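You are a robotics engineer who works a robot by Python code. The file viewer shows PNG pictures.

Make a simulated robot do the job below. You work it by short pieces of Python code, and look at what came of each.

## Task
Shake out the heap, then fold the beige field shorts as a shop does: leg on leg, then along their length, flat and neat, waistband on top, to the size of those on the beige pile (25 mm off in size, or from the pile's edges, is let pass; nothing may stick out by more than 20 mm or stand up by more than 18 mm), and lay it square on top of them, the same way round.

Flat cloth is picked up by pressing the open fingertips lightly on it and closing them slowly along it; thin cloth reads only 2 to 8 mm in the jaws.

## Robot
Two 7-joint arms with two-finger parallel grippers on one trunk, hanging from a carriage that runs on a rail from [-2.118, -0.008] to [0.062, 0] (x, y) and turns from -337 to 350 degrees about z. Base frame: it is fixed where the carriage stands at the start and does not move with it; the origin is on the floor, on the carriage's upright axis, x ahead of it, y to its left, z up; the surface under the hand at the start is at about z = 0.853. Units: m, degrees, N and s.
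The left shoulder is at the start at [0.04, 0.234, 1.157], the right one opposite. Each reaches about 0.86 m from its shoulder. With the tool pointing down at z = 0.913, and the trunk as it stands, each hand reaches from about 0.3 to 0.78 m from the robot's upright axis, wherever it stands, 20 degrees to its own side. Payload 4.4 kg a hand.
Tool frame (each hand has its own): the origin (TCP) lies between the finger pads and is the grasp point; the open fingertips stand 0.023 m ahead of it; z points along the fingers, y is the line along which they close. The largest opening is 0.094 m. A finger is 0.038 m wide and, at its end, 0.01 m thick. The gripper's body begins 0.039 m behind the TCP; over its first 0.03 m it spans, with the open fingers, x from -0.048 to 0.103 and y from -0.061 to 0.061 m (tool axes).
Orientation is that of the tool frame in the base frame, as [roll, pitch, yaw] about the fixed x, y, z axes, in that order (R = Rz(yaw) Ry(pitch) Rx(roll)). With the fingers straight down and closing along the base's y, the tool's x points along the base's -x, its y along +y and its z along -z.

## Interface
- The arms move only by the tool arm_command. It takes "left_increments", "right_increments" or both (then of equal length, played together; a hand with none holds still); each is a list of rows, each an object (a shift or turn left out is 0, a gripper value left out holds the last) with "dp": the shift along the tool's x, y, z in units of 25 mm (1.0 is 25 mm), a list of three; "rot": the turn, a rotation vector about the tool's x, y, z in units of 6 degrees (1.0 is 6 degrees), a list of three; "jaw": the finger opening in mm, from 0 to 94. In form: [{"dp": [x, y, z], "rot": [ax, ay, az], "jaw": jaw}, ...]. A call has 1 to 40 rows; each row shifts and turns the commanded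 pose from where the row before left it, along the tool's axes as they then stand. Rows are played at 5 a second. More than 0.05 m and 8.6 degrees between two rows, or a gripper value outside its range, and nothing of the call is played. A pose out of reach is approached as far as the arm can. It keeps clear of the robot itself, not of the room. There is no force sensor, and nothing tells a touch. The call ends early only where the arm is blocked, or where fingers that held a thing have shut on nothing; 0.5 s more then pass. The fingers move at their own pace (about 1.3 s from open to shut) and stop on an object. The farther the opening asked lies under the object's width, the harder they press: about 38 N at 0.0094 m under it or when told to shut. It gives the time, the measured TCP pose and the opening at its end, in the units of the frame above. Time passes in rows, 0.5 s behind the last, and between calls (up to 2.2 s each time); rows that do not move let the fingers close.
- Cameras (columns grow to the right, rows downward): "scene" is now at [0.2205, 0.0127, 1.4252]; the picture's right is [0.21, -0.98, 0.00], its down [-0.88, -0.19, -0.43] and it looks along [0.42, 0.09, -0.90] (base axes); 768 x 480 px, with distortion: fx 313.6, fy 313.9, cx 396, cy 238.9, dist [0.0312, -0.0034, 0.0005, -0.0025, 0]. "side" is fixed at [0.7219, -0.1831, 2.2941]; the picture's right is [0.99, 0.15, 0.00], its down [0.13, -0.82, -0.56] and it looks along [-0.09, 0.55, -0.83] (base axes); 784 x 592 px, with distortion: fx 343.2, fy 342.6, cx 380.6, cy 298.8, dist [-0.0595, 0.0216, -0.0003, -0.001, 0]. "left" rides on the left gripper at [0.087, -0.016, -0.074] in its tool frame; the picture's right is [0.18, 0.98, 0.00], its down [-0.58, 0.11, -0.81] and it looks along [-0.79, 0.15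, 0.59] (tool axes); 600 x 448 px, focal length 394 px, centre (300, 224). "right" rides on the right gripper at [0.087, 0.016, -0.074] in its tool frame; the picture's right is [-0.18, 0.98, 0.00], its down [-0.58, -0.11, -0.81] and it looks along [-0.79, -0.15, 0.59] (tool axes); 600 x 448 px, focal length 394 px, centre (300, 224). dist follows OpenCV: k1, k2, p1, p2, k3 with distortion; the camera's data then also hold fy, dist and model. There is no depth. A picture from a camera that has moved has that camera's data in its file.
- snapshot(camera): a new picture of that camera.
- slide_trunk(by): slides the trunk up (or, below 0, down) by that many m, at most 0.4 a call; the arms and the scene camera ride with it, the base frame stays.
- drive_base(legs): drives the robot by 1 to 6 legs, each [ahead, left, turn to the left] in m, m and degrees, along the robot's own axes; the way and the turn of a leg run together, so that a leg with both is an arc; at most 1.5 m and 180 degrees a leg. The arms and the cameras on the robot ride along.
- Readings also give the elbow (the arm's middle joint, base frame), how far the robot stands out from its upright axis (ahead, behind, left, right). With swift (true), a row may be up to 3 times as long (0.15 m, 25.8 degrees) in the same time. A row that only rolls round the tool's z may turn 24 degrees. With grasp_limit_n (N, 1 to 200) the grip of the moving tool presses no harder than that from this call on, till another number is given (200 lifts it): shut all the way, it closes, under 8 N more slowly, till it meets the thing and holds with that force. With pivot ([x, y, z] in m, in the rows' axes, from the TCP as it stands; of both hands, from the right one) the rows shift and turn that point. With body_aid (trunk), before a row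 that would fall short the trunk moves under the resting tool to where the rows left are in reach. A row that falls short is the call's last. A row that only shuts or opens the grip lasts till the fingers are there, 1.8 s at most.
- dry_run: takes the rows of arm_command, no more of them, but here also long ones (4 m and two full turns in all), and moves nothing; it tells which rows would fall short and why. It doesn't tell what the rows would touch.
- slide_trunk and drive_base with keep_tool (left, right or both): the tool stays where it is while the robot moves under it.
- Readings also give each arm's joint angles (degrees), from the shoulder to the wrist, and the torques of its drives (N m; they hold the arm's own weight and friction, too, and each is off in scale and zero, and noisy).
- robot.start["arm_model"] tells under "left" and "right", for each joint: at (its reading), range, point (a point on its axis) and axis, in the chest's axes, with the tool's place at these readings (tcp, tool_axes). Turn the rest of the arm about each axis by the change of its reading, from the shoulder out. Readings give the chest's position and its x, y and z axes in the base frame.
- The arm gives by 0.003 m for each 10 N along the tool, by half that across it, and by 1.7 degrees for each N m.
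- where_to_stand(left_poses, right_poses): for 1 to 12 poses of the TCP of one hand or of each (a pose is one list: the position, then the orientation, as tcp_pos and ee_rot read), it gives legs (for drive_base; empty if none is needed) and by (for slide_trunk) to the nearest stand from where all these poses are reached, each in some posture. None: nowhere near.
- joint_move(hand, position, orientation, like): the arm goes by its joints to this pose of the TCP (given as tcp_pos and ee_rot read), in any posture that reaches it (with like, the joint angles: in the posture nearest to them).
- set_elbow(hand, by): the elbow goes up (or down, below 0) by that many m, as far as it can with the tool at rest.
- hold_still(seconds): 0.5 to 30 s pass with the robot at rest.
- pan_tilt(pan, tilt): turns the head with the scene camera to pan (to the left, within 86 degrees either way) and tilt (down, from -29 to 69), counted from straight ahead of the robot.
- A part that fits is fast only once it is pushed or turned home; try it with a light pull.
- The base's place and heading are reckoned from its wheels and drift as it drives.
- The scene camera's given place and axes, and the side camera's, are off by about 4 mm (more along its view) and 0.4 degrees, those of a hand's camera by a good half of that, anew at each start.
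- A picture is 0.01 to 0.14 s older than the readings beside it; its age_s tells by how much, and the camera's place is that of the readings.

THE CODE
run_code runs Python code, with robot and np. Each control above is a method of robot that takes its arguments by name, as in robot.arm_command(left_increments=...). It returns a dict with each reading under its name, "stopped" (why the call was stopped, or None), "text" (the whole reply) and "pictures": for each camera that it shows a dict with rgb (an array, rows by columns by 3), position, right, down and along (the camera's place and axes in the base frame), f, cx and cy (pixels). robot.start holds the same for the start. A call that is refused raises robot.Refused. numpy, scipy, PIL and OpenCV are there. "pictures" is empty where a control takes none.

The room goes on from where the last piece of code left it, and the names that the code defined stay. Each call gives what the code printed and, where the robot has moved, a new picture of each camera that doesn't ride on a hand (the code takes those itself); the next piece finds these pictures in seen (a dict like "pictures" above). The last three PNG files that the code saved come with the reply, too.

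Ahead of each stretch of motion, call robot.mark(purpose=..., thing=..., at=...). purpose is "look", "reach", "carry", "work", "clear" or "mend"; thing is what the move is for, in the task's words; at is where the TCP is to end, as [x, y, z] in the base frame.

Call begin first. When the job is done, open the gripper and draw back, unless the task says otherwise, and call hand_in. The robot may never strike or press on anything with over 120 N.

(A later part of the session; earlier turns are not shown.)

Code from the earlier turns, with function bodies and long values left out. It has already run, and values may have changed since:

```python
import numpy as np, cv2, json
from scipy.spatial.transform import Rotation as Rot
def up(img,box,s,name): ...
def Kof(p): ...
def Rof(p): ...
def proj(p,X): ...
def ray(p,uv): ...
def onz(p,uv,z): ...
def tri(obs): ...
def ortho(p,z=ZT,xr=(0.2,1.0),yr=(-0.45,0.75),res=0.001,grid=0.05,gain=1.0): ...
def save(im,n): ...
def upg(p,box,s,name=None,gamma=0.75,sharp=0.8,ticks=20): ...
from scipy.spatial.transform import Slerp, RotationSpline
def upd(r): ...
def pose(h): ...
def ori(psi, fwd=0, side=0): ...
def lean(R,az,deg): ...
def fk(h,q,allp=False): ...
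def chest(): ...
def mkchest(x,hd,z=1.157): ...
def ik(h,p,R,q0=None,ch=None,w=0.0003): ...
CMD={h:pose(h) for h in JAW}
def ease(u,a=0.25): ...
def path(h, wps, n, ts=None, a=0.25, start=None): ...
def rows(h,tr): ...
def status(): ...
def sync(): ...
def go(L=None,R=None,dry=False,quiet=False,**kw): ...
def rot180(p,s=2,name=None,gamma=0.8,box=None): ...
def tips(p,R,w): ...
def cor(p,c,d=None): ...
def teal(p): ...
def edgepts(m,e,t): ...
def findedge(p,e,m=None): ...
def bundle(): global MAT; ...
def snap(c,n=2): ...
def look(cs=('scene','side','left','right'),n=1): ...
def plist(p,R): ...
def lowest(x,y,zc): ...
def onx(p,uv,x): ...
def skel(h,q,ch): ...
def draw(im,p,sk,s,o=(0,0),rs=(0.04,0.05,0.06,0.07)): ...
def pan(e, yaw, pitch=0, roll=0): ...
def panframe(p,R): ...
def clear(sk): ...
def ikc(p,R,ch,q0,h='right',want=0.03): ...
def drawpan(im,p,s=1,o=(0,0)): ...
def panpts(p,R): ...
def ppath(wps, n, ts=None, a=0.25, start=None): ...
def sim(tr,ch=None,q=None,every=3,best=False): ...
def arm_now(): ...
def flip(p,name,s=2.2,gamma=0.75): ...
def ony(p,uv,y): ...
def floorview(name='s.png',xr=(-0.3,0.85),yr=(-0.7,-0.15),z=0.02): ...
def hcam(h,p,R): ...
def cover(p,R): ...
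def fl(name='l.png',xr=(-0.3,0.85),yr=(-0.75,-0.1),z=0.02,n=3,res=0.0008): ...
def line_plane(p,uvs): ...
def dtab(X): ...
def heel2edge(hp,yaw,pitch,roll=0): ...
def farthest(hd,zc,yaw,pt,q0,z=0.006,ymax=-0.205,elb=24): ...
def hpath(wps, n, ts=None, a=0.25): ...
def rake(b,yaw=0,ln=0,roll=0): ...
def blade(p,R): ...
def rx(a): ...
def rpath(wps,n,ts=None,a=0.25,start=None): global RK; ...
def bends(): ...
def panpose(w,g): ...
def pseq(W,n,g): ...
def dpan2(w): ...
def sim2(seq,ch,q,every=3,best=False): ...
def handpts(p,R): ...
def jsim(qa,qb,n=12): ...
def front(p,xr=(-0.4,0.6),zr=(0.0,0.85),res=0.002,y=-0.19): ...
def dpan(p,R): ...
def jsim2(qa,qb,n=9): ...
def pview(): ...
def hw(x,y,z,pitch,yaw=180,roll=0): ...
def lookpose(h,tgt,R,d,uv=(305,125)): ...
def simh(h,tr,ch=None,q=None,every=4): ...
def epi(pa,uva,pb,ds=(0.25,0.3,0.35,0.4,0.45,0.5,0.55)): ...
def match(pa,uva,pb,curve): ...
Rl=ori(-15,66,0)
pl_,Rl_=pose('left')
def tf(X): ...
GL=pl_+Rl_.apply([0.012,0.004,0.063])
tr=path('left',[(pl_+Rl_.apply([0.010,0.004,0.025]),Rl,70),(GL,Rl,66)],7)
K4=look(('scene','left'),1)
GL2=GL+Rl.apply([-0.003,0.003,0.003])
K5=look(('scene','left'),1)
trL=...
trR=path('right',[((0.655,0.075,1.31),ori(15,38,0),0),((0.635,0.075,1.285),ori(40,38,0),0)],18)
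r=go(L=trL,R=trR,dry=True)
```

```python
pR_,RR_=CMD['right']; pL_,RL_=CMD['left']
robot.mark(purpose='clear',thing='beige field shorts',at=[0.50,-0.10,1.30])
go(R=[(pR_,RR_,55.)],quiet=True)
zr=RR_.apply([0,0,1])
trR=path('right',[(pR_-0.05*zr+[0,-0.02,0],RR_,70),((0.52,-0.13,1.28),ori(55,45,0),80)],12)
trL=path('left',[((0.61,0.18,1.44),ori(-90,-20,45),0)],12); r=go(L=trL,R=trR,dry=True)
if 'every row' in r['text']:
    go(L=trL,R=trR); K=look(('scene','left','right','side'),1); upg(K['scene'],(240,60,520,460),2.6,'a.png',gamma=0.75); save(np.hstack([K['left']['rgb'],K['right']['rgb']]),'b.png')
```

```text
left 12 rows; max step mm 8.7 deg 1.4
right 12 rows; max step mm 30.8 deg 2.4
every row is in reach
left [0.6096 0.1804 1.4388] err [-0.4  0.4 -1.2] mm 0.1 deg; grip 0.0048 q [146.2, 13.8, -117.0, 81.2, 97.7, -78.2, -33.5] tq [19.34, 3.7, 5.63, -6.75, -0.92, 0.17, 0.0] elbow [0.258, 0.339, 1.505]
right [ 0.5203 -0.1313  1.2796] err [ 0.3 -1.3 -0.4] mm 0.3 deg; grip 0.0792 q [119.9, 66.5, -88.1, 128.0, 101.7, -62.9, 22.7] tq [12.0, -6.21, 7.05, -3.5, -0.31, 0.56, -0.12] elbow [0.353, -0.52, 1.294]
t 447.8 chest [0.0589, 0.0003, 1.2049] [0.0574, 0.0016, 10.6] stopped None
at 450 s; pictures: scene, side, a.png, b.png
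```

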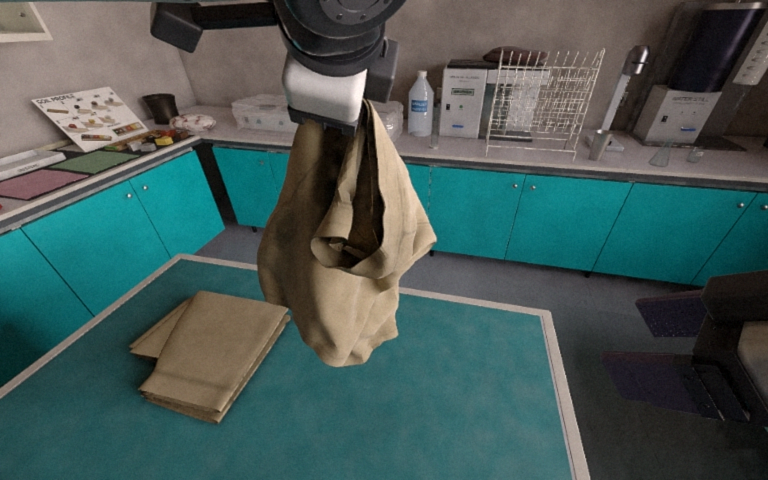

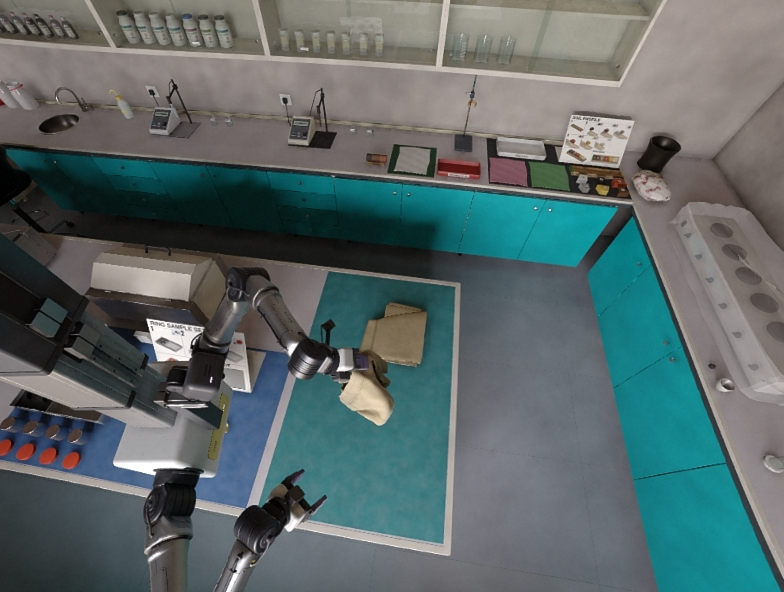

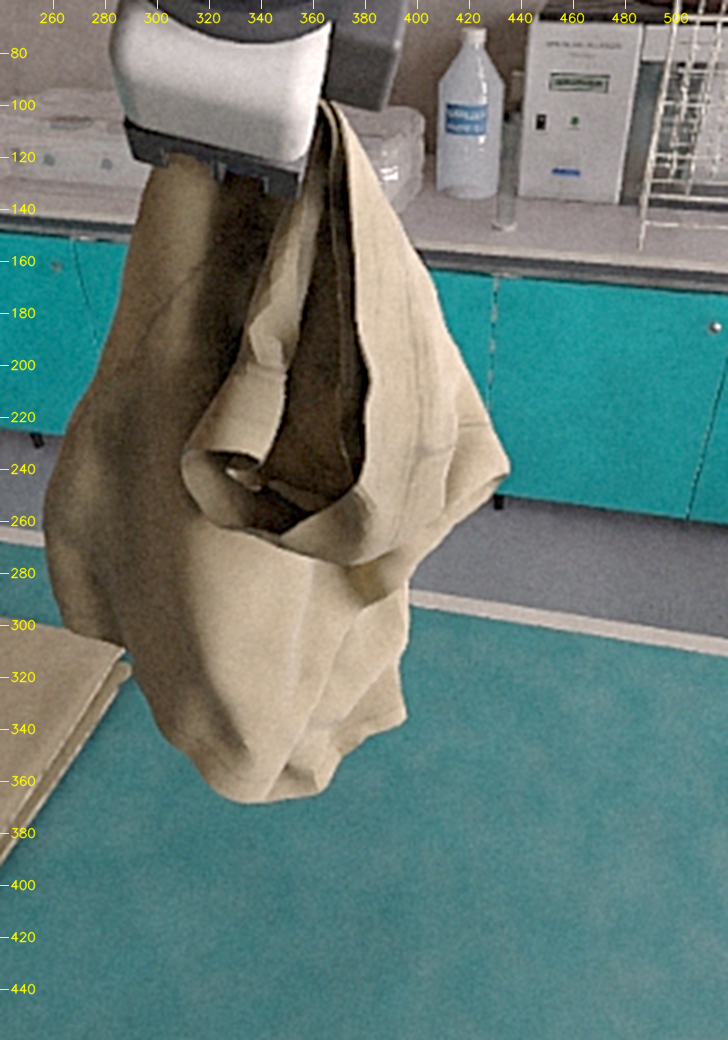

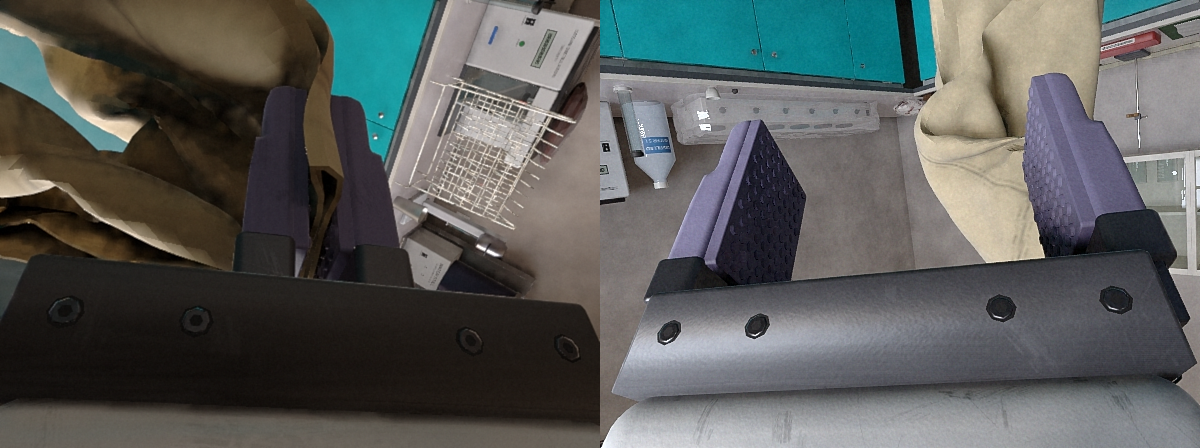

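```python
K=look(('scene','left','right','side'),2)
upg(K['scene'],(290,80,450,310),5,'a.png',gamma=0.6); upg(K['left'],(0,0,420,290),3.3,'b.png',gamma=0.55); upg(K['right'],(290,0,520,280),4,'c.png',gamma=1.3)
```

```text
at 454 s; pictures: a.png, b.png, c.png
```

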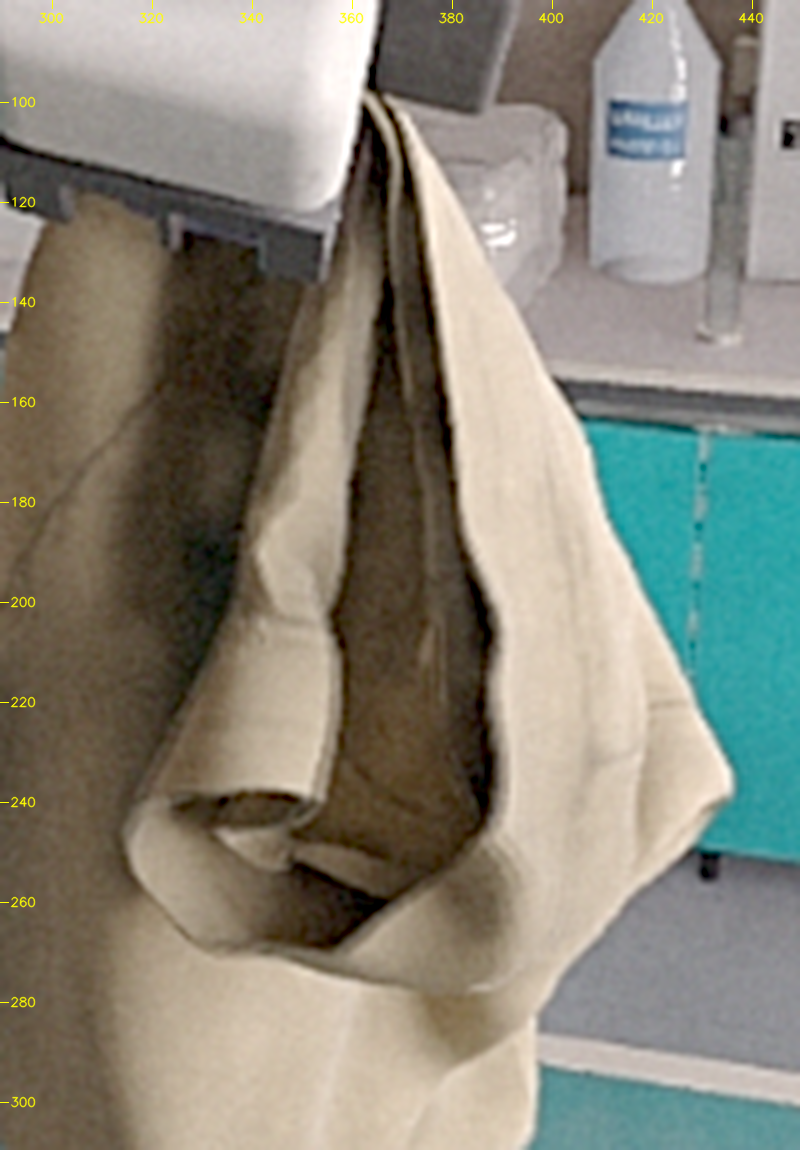

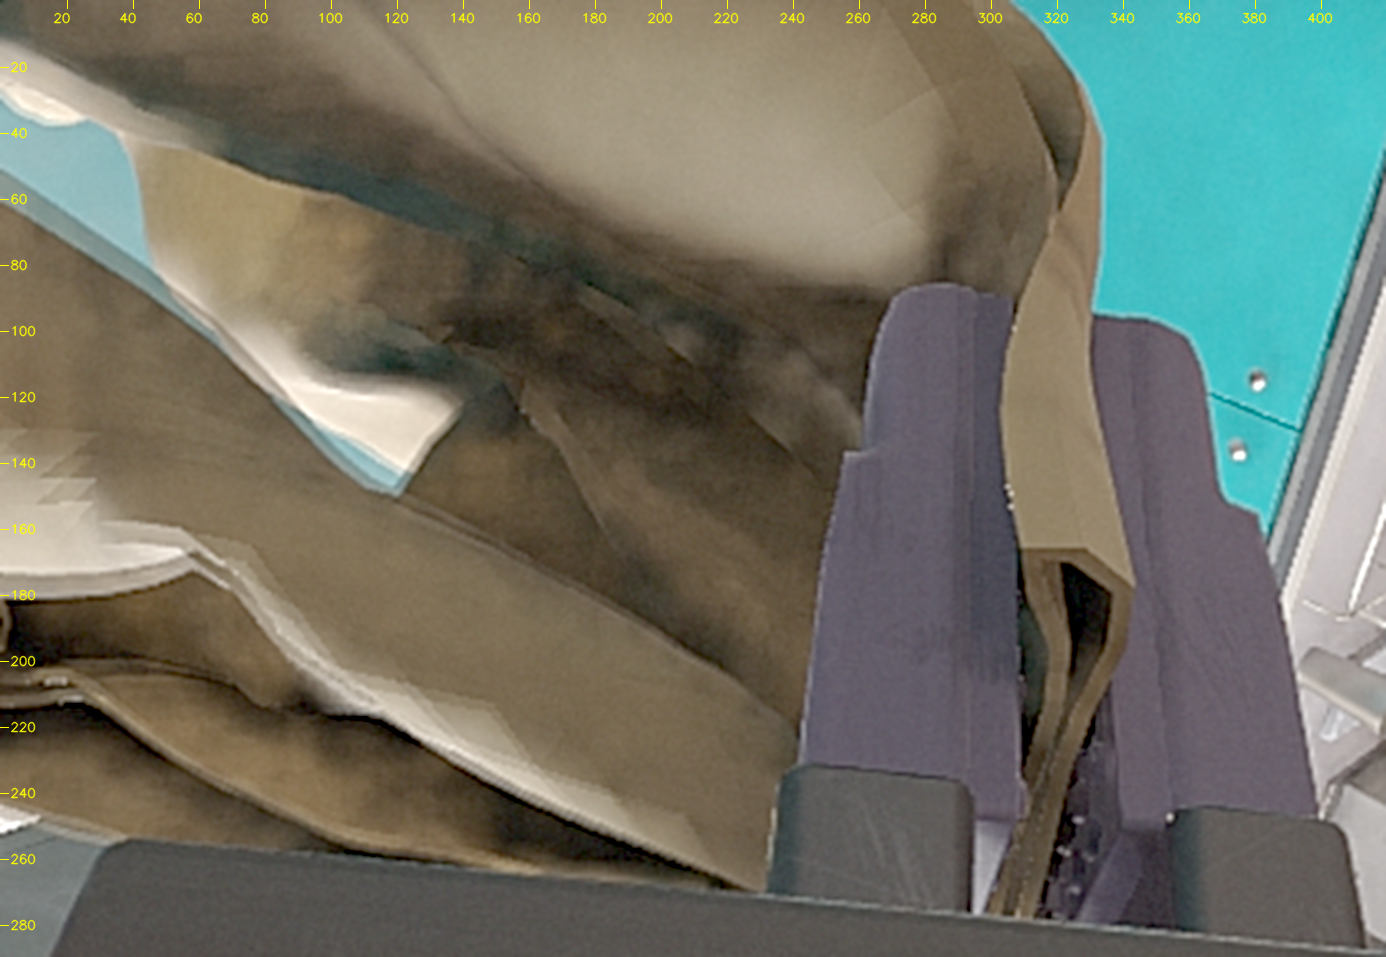

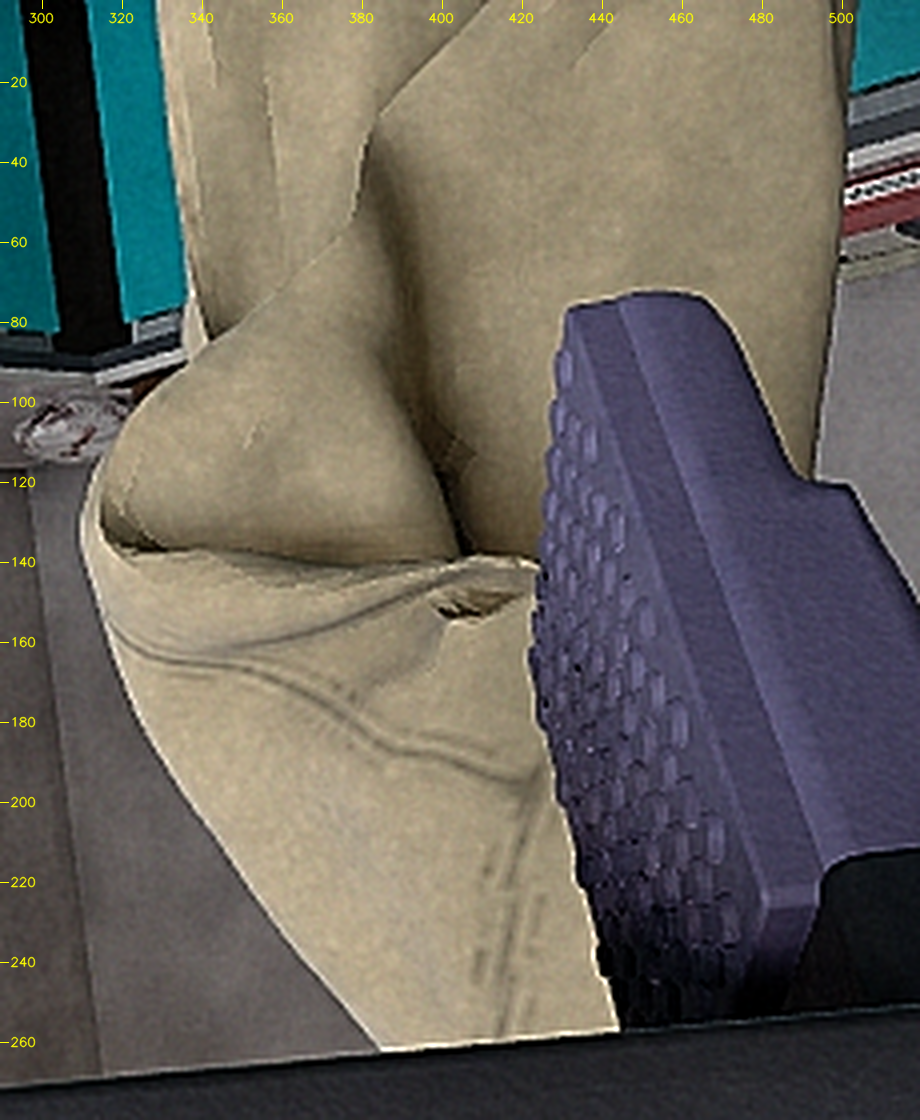

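```python
K=look(('scene','left','right','side'),1)
upg(K['scene'],(290,160,420,300),7,'a.png',gamma=0.7,ticks=10); upg(K['left'],(0,100,260,280),5,'b.png',gamma=0.6); upg(K['side'],(325,335,410,435),8,'c.png',gamma=1.2,ticks=10)
for uv in [(338,240),(345,203),(316,248),(345,270),(388,243)]:
    print(uv)
    for t in epi(K['scene'],uv,K['left'],(0.24,0.27,0.30,0.33,0.36)): print('   ',t, np.round(proj(K['side'],np.array([t[1]]))[0]),np.round(proj(K['right'],np.array([t[1]]))[0]))
```

```text
(338, 240)
    (0.24, [0.481, 0.134, 1.374], [-366, 424]) [312. 380.] [595. 269.]
    (0.27, [0.503, 0.145, 1.357], [-232, 293]) [321. 380.] [562. 243.]
    (0.3, [0.525, 0.156, 1.34], [-140, 201]) [331. 379.] [533. 219.]
    (0.33, [0.547, 0.166, 1.323], [-71, 133]) [339. 379.] [507. 198.]
    (0.36, [0.57, 0.177, 1.306], [-19, 81]) [348. 379.] [483. 180.]
(345, 203)
    (0.24, [0.497, 0.133, 1.397], [-225, 455]) [316. 378.] [570. 297.]
    (0.27, [0.521, 0.143, 1.383], [-104, 323]) [326. 378.] [537. 273.]
    (0.3, [0.546, 0.154, 1.369], [-20, 231]) [336. 377.] [507. 252.]
    (0.33, [0.57, 0.164, 1.354], [42, 162]) [346. 377.] [482. 232.]
    (0.36, [0.594, 0.174, 1.34], [90, 110]) [355. 377.] [459. 216.]
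(316, 248)
    (0.24, [0.471, 0.148, 1.371], [-524, 407]) [310. 375.] [614. 262.]
    (0.27, [0.492, 0.161, 1.354], [-354, 254]) [319. 374.] [582. 235.]
    (0.3, [0.513, 0.173, 1.336], [-239, 151]) [328. 374.] [554. 211.]
    (0.33, [0.534, 0.185, 1.319], [-155, 75]) [337. 373.] [529. 190.]
    (0.36, [0.555, 0.198, 1.301], [-91, 18]) [345. 373.] [507. 171.]
(345, 270)
    (0.24, [0.469, 0.126, 1.356], [-429, 421]) [308. 384.] [615. 249.]
    (0.27, [0.49, 0.136, 1.336], [-298, 296]) [317. 385.] [580. 219.]
    (0.3, [0.51, 0.146, 1.317], [-207, 209]) [326. 385.] [550. 193.]
    (0.33, [0.531, 0.155, 1.298], [-139, 145]) [334. 385.] [523. 170.]
    (0.36, [0.552, 0.165, 1.278], [-87, 95]) [342. 385.] [498. 148.]
(388, 243)
    (0.24, [0.491, 0.098, 1.37], [-201, 459]) [312. 393.] [570. 277.]
    (0.27, [0.514, 0.105, 1.352], [-110, 358]) [322. 394.] [534. 248.]
    (0.3, [0.538, 0.111, 1.335], [-45, 285]) [332. 396.] [500. 223.]
    (0.33, [0.561, 0.117, 1.317], [5, 230]) [341. 397.] [471. 201.]
    (0.36, [0.585, 0.123, 1.299], [44, 187]) [350. 398.] [444. 180.]
at 454 s; pictures: a.png, b.png, c.png
```

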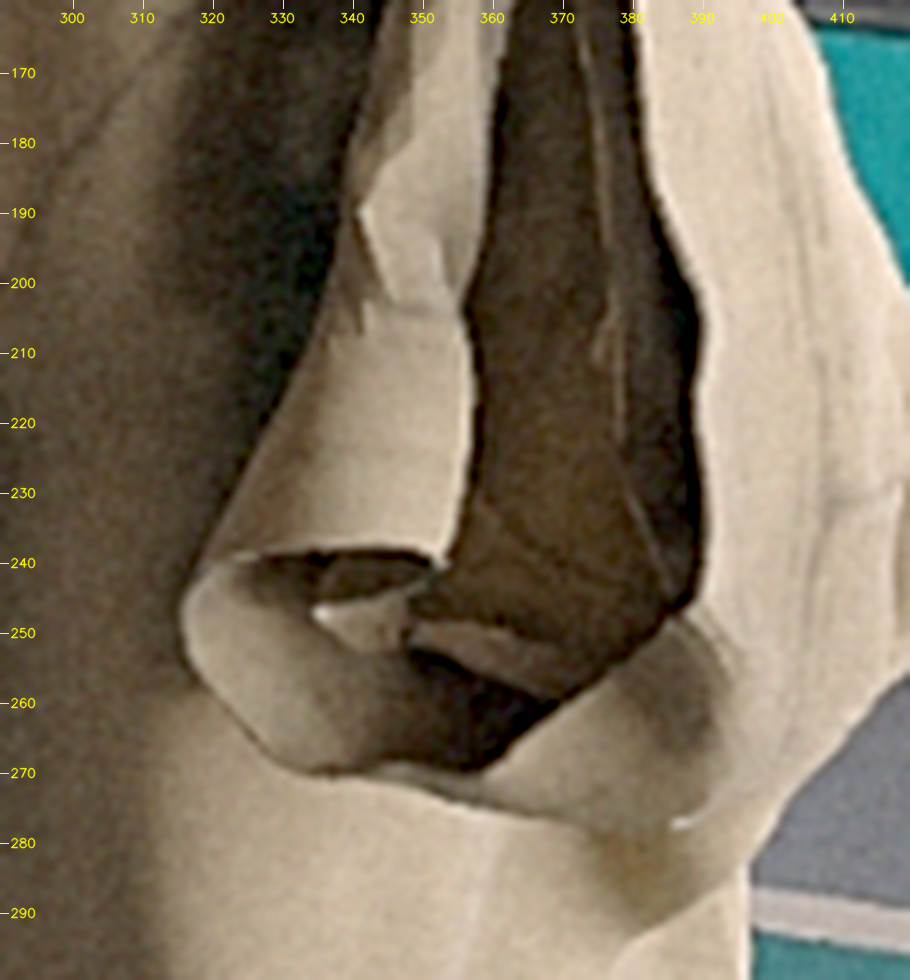

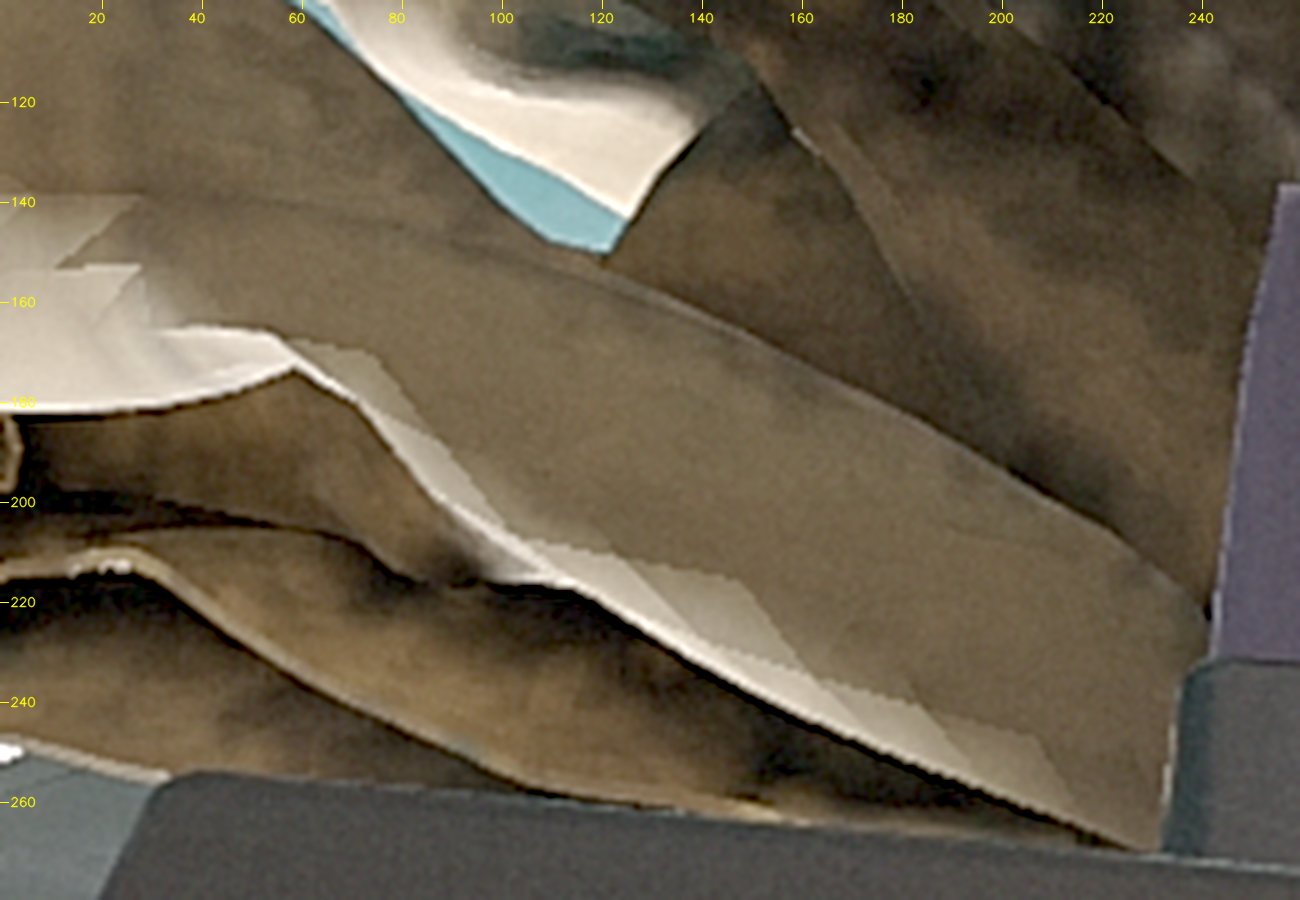

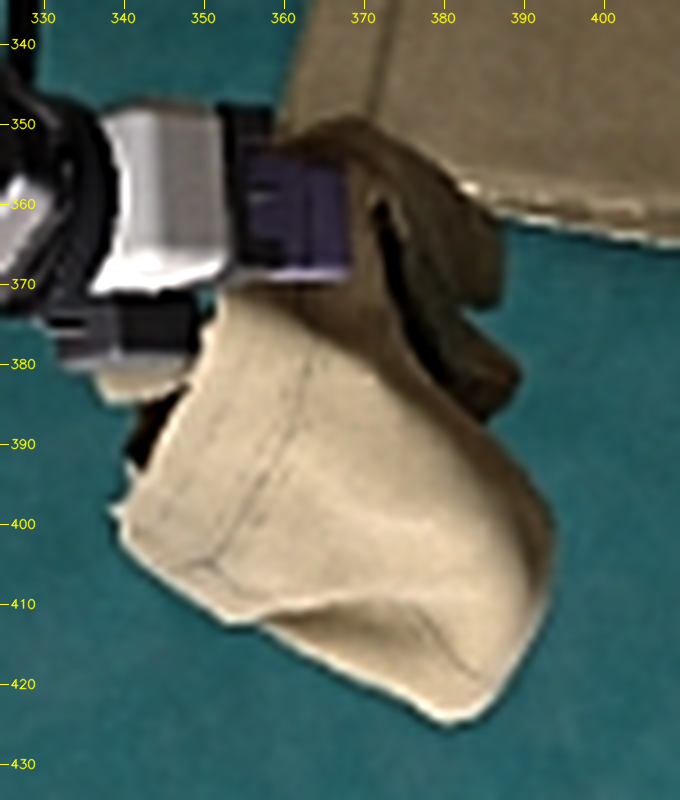

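```python
def frame(z,x):
    z=np.array(z,float); z/=np.linalg.norm(z); x=np.array(x,float); x=x-z*(x@z); x/=np.linalg.norm(x); return Rot.from_matrix(np.c_[x,np.cross(z,x),z])
E2=np.array([0.545,0.160,1.326]); Rr=frame([0.72,0.24,0.62],[0.3,-0.95,0]); zr=Rr.apply([0,0,1])
print('turn',np.degrees((CMD['right'][1].inv()*Rr).magnitude()))
trR=path('right',[((0.47,0.0,1.25),frame([0.65,0.72,0.0],[0.0,0.0,-1])*Rot.from_euler('z',0,degrees=True),60),(E2-0.075*zr,Rr,45)],20)
trR=path('right',[((0.485,-0.02,1.26),Slerp([0,1],Rot.concatenate([CMD['right'][1],Rr]))(0.5),60),(E2-0.075*zr,Rr,45)],20)
simh('right',trR,every=3); r=go(R=trR,dry=True)
```

```text
turn 119.11499793143646
r 0 [ 0.52 -0.13  1.28] [120  66 -88 128 101 -63  24] err 0 0.0 elb [ 0.35 -0.52  1.3 ]
r 3 [ 0.51 -0.11  1.27] [121  64 -88 135  85 -64  32] err 0 0.0 elb [ 0.36 -0.51  1.3 ]
r 6 [ 0.49 -0.07  1.26] [ 156   43 -131  142   58  -51   61] err 12 2.5 elb [ 0.32 -0.43  1.46]
r 9 [ 0.48 -0.02  1.26] [ 167    5 -145  142   36  -59   98] err 25 3.8 elb [ 0.25 -0.22  1.56]
r 12 [0.49 0.04 1.26] [ 162  -14 -143  142   35  -87  103] err 0 0.0 elb [ 0.25 -0.09  1.54]
r 15 [0.49 0.1  1.27] [ 151  -19 -140  130   32 -109   84] err 0 0.0 elb [ 0.3  -0.05  1.5 ]
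r 18 [0.49 0.14 1.28] [ 147  -21 -140  123   25 -113   72] err 4 2.0 elb [ 0.32 -0.03  1.48]
r 19 [0.49 0.14 1.28] [ 147  -21 -140  122   25 -113   71] err 5 2.3 elb [ 0.32 -0.03  1.48]
right 20 rows; max step mm 22.7 deg 7.9
right hand would fall short: row 7, 8, 9, 10, 11, 12 (row 7: joint 4 at its end (1 is at the shoulder); short by 0.008 m and 4.0 degrees; another posture of the arm reaches the last pose; with body_aid the robot looks for a place from which the rows are in reach)
at 454 s; pictures: scene, side
```

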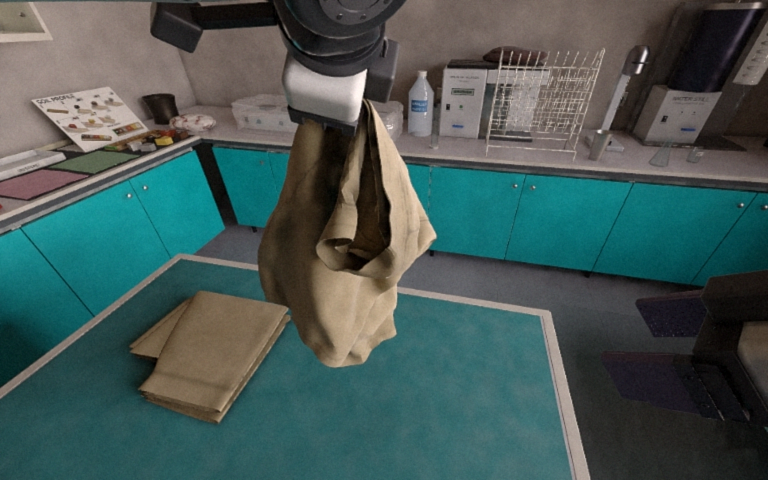

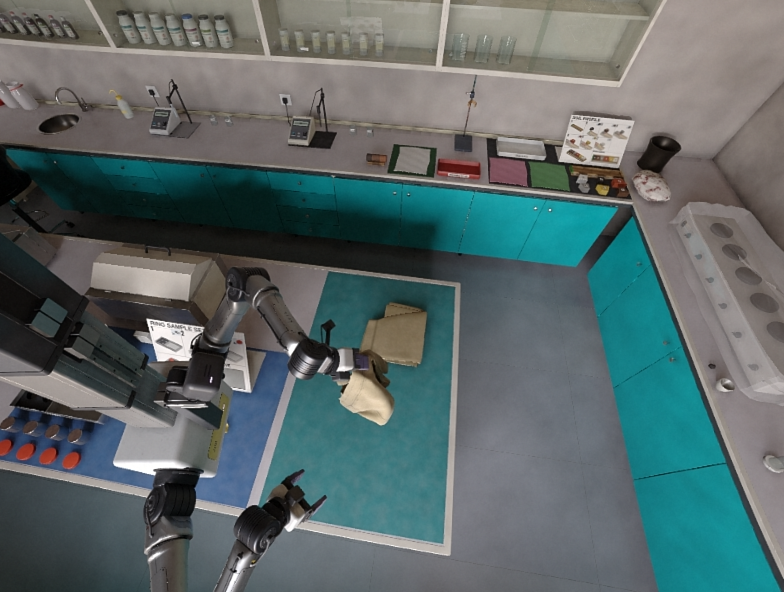

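```python
Rz35=Rot.from_euler('z',32,degrees=True); pL0,RL0=CMD['left']; pL1=np.array([0.69,0.16,1.44]); RL1=Rz35*RL0
E2b=pL1+Rz35.apply(E2-pL0); Rr=Rz35*frame([0.72,0.24,0.58],[0.3,-0.95,0]); zr=Rr.apply([0,0,1]); print(E2b)
trL=path('left',[(pL1,RL1,0)],20)
trR=path('right',[((0.575,-0.07,1.27),Slerp([0,1],Rot.concatenate([CMD['right'][1],Rr]))(0.55),60),(E2b-0.08*zr,Rr,45)],20)
simh('left',trL,every=19); simh('right',trR,every=3); r=go(L=trL,R=trR,dry=True)
```

```text
[0.64547526 0.10859429 1.326     ]
l 0 [0.61 0.18 1.44] [ 146   13 -117   81   98  -79  -34] err 0 0.0 elb [0.26 0.34 1.5 ]
l 19 [0.69 0.16 1.44] [ 131  -12 -122   30   94 -100  -33] err 0 0.0 elb [0.35 0.19 1.43]
r 0 [ 0.52 -0.13  1.28] [120  66 -88 128 101 -63  23] err 0 0.0 elb [ 0.35 -0.52  1.3 ]
r 3 [ 0.53 -0.13  1.28] [120  67 -90 131  88 -58  24] err 0 0.0 elb [ 0.35 -0.52  1.29]
r 6 [ 0.55 -0.11  1.27] [118  65 -95 137  57 -52  31] err 0 0.0 elb [ 0.36 -0.51  1.29]
r 9 [ 0.57 -0.08  1.27] [ 113   61 -100  138   20  -52   41] err 0 0.0 elb [ 0.39 -0.49  1.28]
r 12 [ 0.59 -0.04  1.27] [ 106   53 -103  134  -14  -57   45] err 0 0.0 elb [ 0.43 -0.46  1.27]
r 15 [0.6  0.02 1.27] [ 100   43 -103  124  -40  -60   44] err 0 0.0 elb [ 0.47 -0.4   1.25]
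r 18 [0.6  0.06 1.28] [  98   37 -103  117  -53  -60   44] err 0 0.0 elb [ 0.49 -0.36  1.24]
r 19 [0.6  0.06 1.28] [  97   36 -103  116  -53  -61   44] err 0 0.0 elb [ 0.49 -0.36  1.24]
left 20 rows; max step mm 5.5 deg 2.1
right 20 rows; max step mm 21.2 deg 7.7
every row is in reach
at 454 s; pictures: scene, side
```

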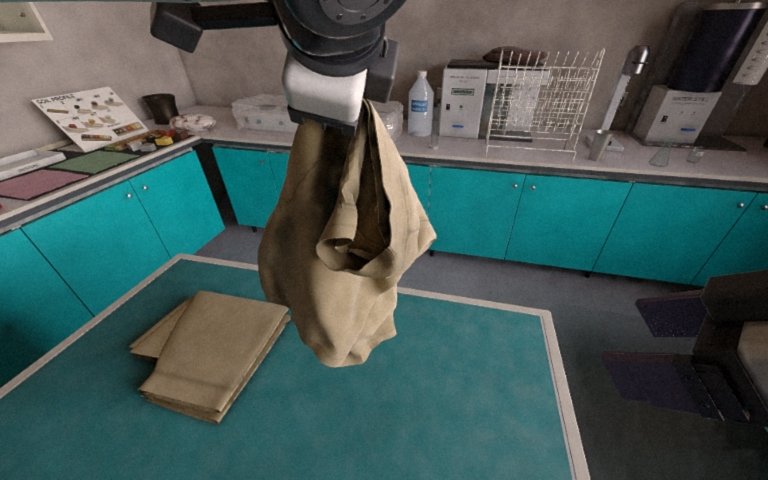

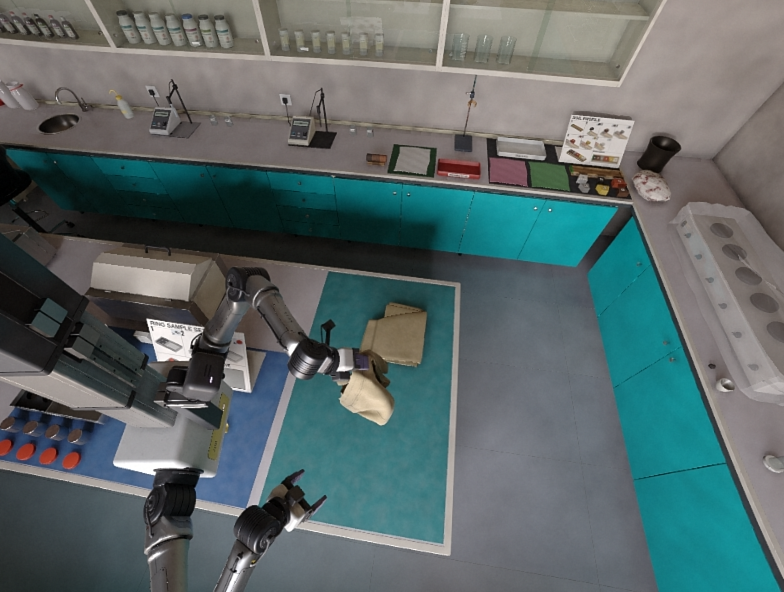

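```python
pL1=np.array([0.665,0.18,1.39]); E2b=pL1+Rz35.apply(E2-pL0); print(E2b)
trL=path('left',[(pL1,RL1,0)],20)
trR=path('right',[((0.575,-0.06,1.245),Slerp([0,1],Rot.concatenate([CMD['right'][1],Rr]))(0.55),60),(E2b-0.08*zr,Rr,45)],20)
simh('left',trL,every=19); simh('right',trR,every=6); r=go(L=trL,R=trR,dry=True)
if 'every row' in r['text']:
    robot.mark(purpose='reach',thing='second waistband end of the shorts',at=[float(v) for v in E2b])
    go(L=trL,R=trR); M1=look(('scene','right'),1); M1=look(('scene','right','left'),1)
    upg(M1['scene'],(290,100,490,340),4.5,'a.png',gamma=0.7); upg(M1['right'],(0,0,600,300),2.4,'b.png',gamma=0.8)
```

```text
[0.62047526 0.12859429 1.276     ]
l 0 [0.61 0.18 1.44] [ 146   13 -117   81   98  -79  -33] err 0 0.0 elb [0.26 0.34 1.51]
l 19 [0.66 0.18 1.39] [ 135   -1 -122   58   96  -96  -17] err 0 0.0 elb [0.33 0.25 1.46]
r 0 [ 0.52 -0.13  1.28] [120  66 -88 128 101 -63  23] err 0 0.0 elb [ 0.35 -0.52  1.3 ]
r 6 [ 0.56 -0.1   1.26] [117  65 -97 136  54 -51  33] err 0 0.0 elb [ 0.37 -0.51  1.29]
r 12 [ 0.58 -0.02  1.24] [ 102   51 -105  135  -19  -61   46] err 0 0.0 elb [ 0.44 -0.44  1.25]
r 18 [0.58 0.08 1.23] [  92   33 -105  118  -56  -66   40] err 0 0.0 elb [ 0.5  -0.34  1.21]
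r 19 [0.58 0.08 1.23] [  92   33 -105  118  -57  -66   40] err 0 0.0 elb [ 0.5  -0.34  1.21]
left 20 rows; max step mm 5.0 deg 2.1
right 20 rows; max step mm 22.3 deg 7.7
every row is in reach
left [0.6647 0.1801 1.3888] err [-0.3  0.1 -1.2] mm 0.3 deg; grip 0.0048 q [136.9, -2.2, -126.0, 58.7, 99.5, -93.6, -17.2] tq [24.31, 6.02, 3.14, -6.26, -0.99, -0.12, 0.24] elbow [0.326, 0.248, 1.465]
right [0.5804 0.0786 1.2278] err [ 0.4 -1.   0.4] mm 0.2 deg; grip 0.0455 q [84.7, 34.1, -96.8, 117.8, -58.5, -60.6, 36.1] tq [17.9, -0.86, 8.71, 2.29, -0.66, -0.06, -0.23] elbow [0.495, -0.344, 1.171]
t 458.0 chest [0.0588, 0.0002, 1.2049] [0.0574, 0.0017, 10.6] stopped None
at 459 s; pictures: scene, side, a.png, b.png
```

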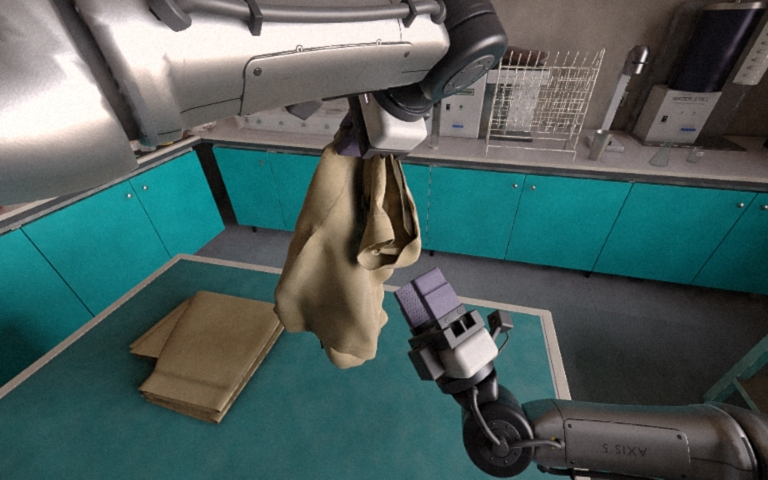

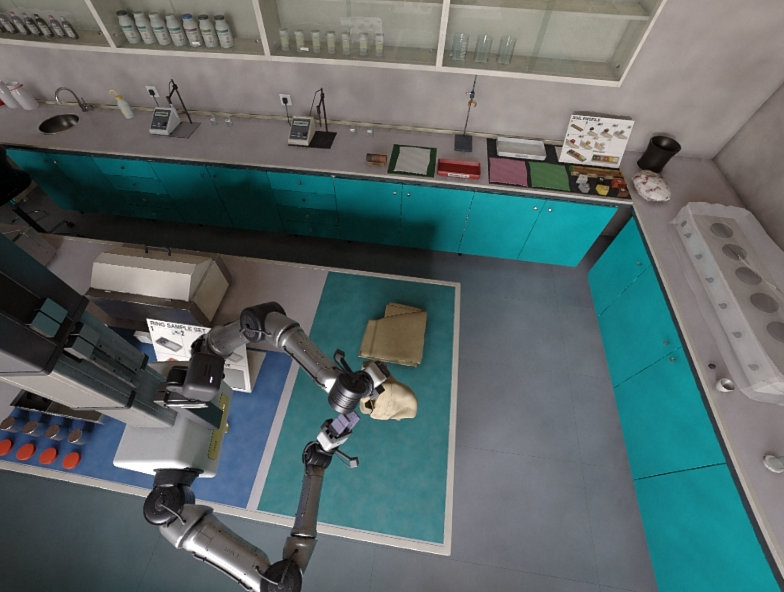

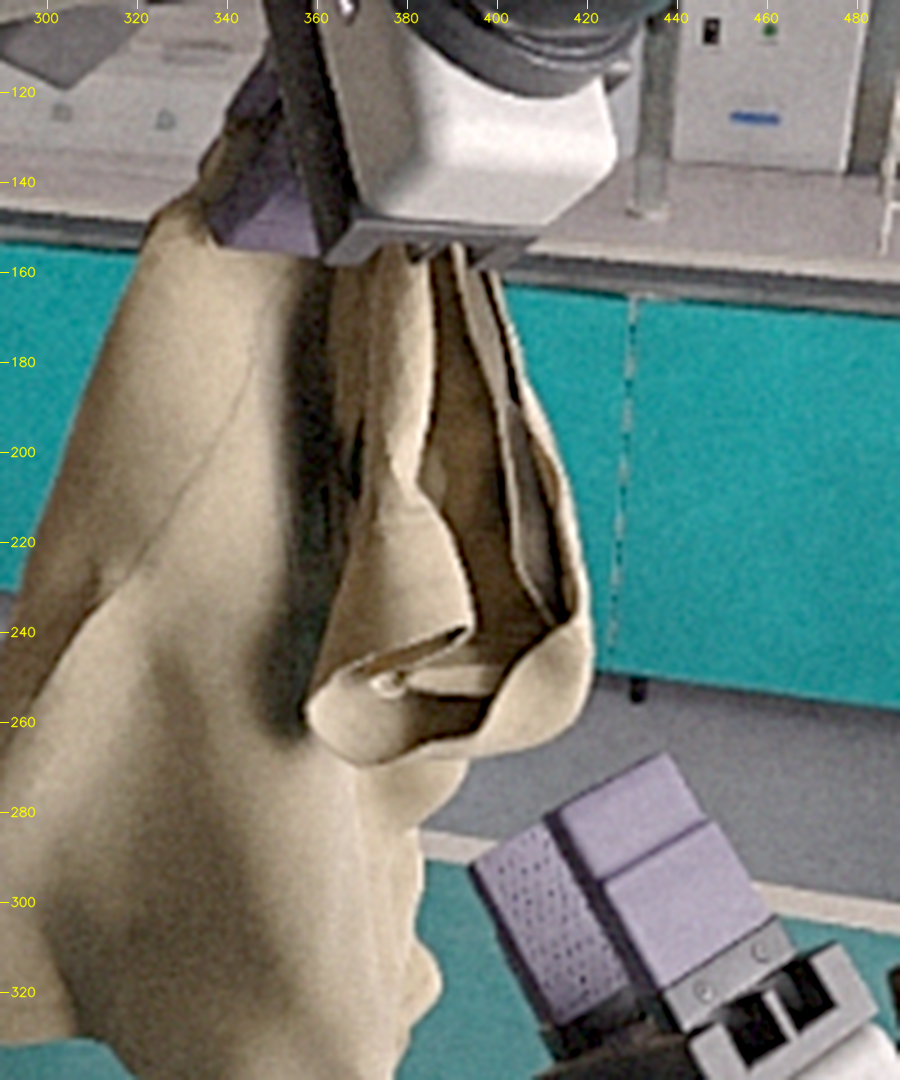

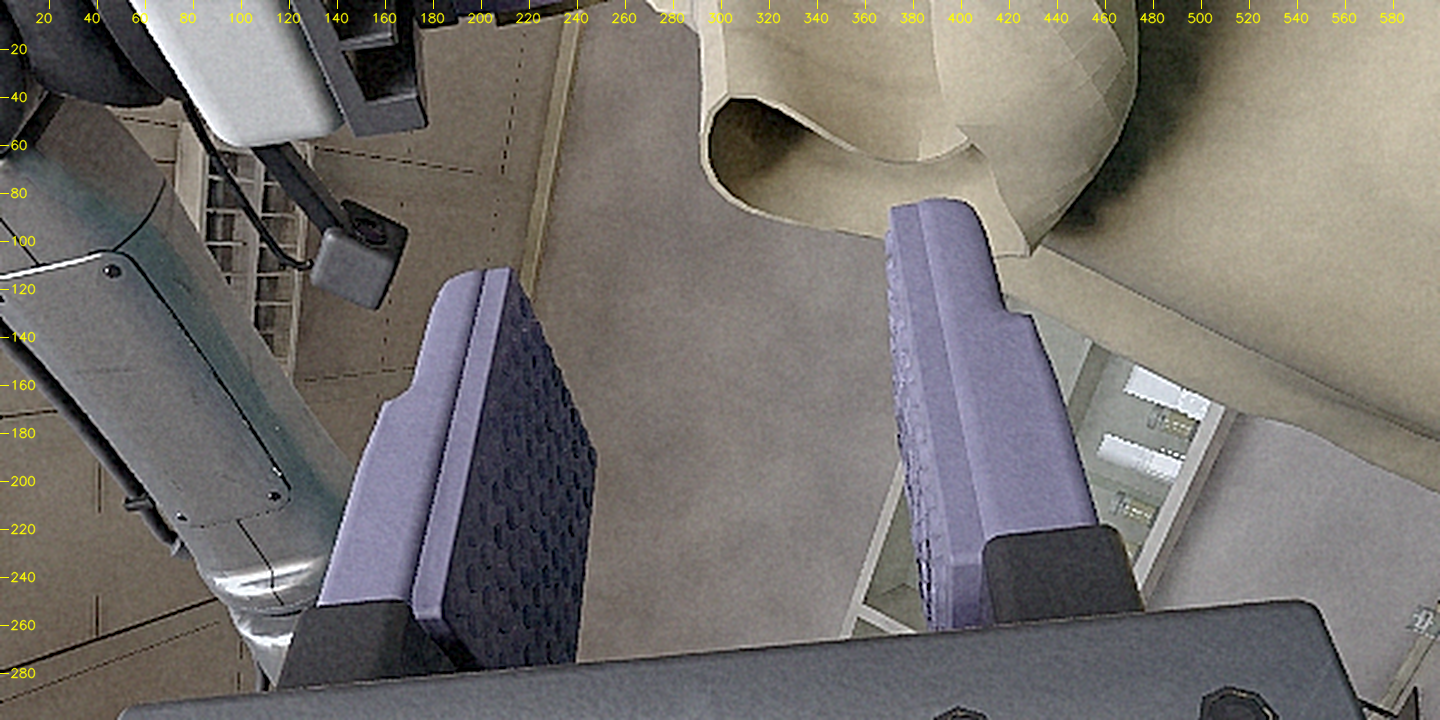

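```python
M1=look(('scene','right','left'),1)
upg(M1['scene'],(345,195,430,280),10,'a.png',gamma=0.7,ticks=10); upg(M1['right'],(260,0,490,130),6,'b.png',gamma=1.1)
pr_,Rr_=pose('right')
def tfr(X): return np.round(Rr_.inv().apply(X-pr_)*1000)
for uv in [(294,65),(310,40),(300,82),(340,94),(340,54),(375,67),(405,60),(380,101),(428,105)]:
    print(uv,[(t[0],t[2]) for t in epi(M1['right'],uv,M1['scene'],(0.15,0.165,0.18,0.195,0.21))])
```

```text
(294, 65) [(0.15, [408, 256]), (0.165, [399, 249]), (0.18, [390, 242]), (0.195, [380, 235]), (0.21, [371, 228])]
(310, 40) [(0.15, [408, 253]), (0.165, [399, 246]), (0.18, [390, 239]), (0.195, [381, 232]), (0.21, [372, 225])]
(300, 82) [(0.15, [406, 260]), (0.165, [396, 253]), (0.18, [387, 247]), (0.195, [377, 240]), (0.21, [367, 233])]
(340, 94) [(0.15, [399, 266]), (0.165, [389, 261]), (0.18, [379, 255]), (0.195, [369, 250]), (0.21, [359, 244])]
(340, 54) [(0.15, [403, 259]), (0.165, [393, 252]), (0.18, [384, 246]), (0.195, [375, 240]), (0.21, [365, 233])]
(375, 67) [(0.15, [398, 265]), (0.165, [388, 260]), (0.18, [379, 254]), (0.195, [369, 249]), (0.21, [359, 243])]
(405, 60) [(0.15, [396, 267]), (0.165, [387, 262]), (0.18, [377, 257]), (0.195, [367, 252]), (0.21, [358, 247])]
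(380, 101) [(0.15, [395, 272]), (0.165, [385, 268]), (0.18, [374, 263]), (0.195, [364, 258]), (0.21, [354, 253])]
(428, 105) [(0.15, [391, 279]), (0.165, [381, 275]), (0.18, [371, 271]), (0.195, [360, 267]), (0.21, [350, 263])]
at 459 s; pictures: a.png, b.png
```

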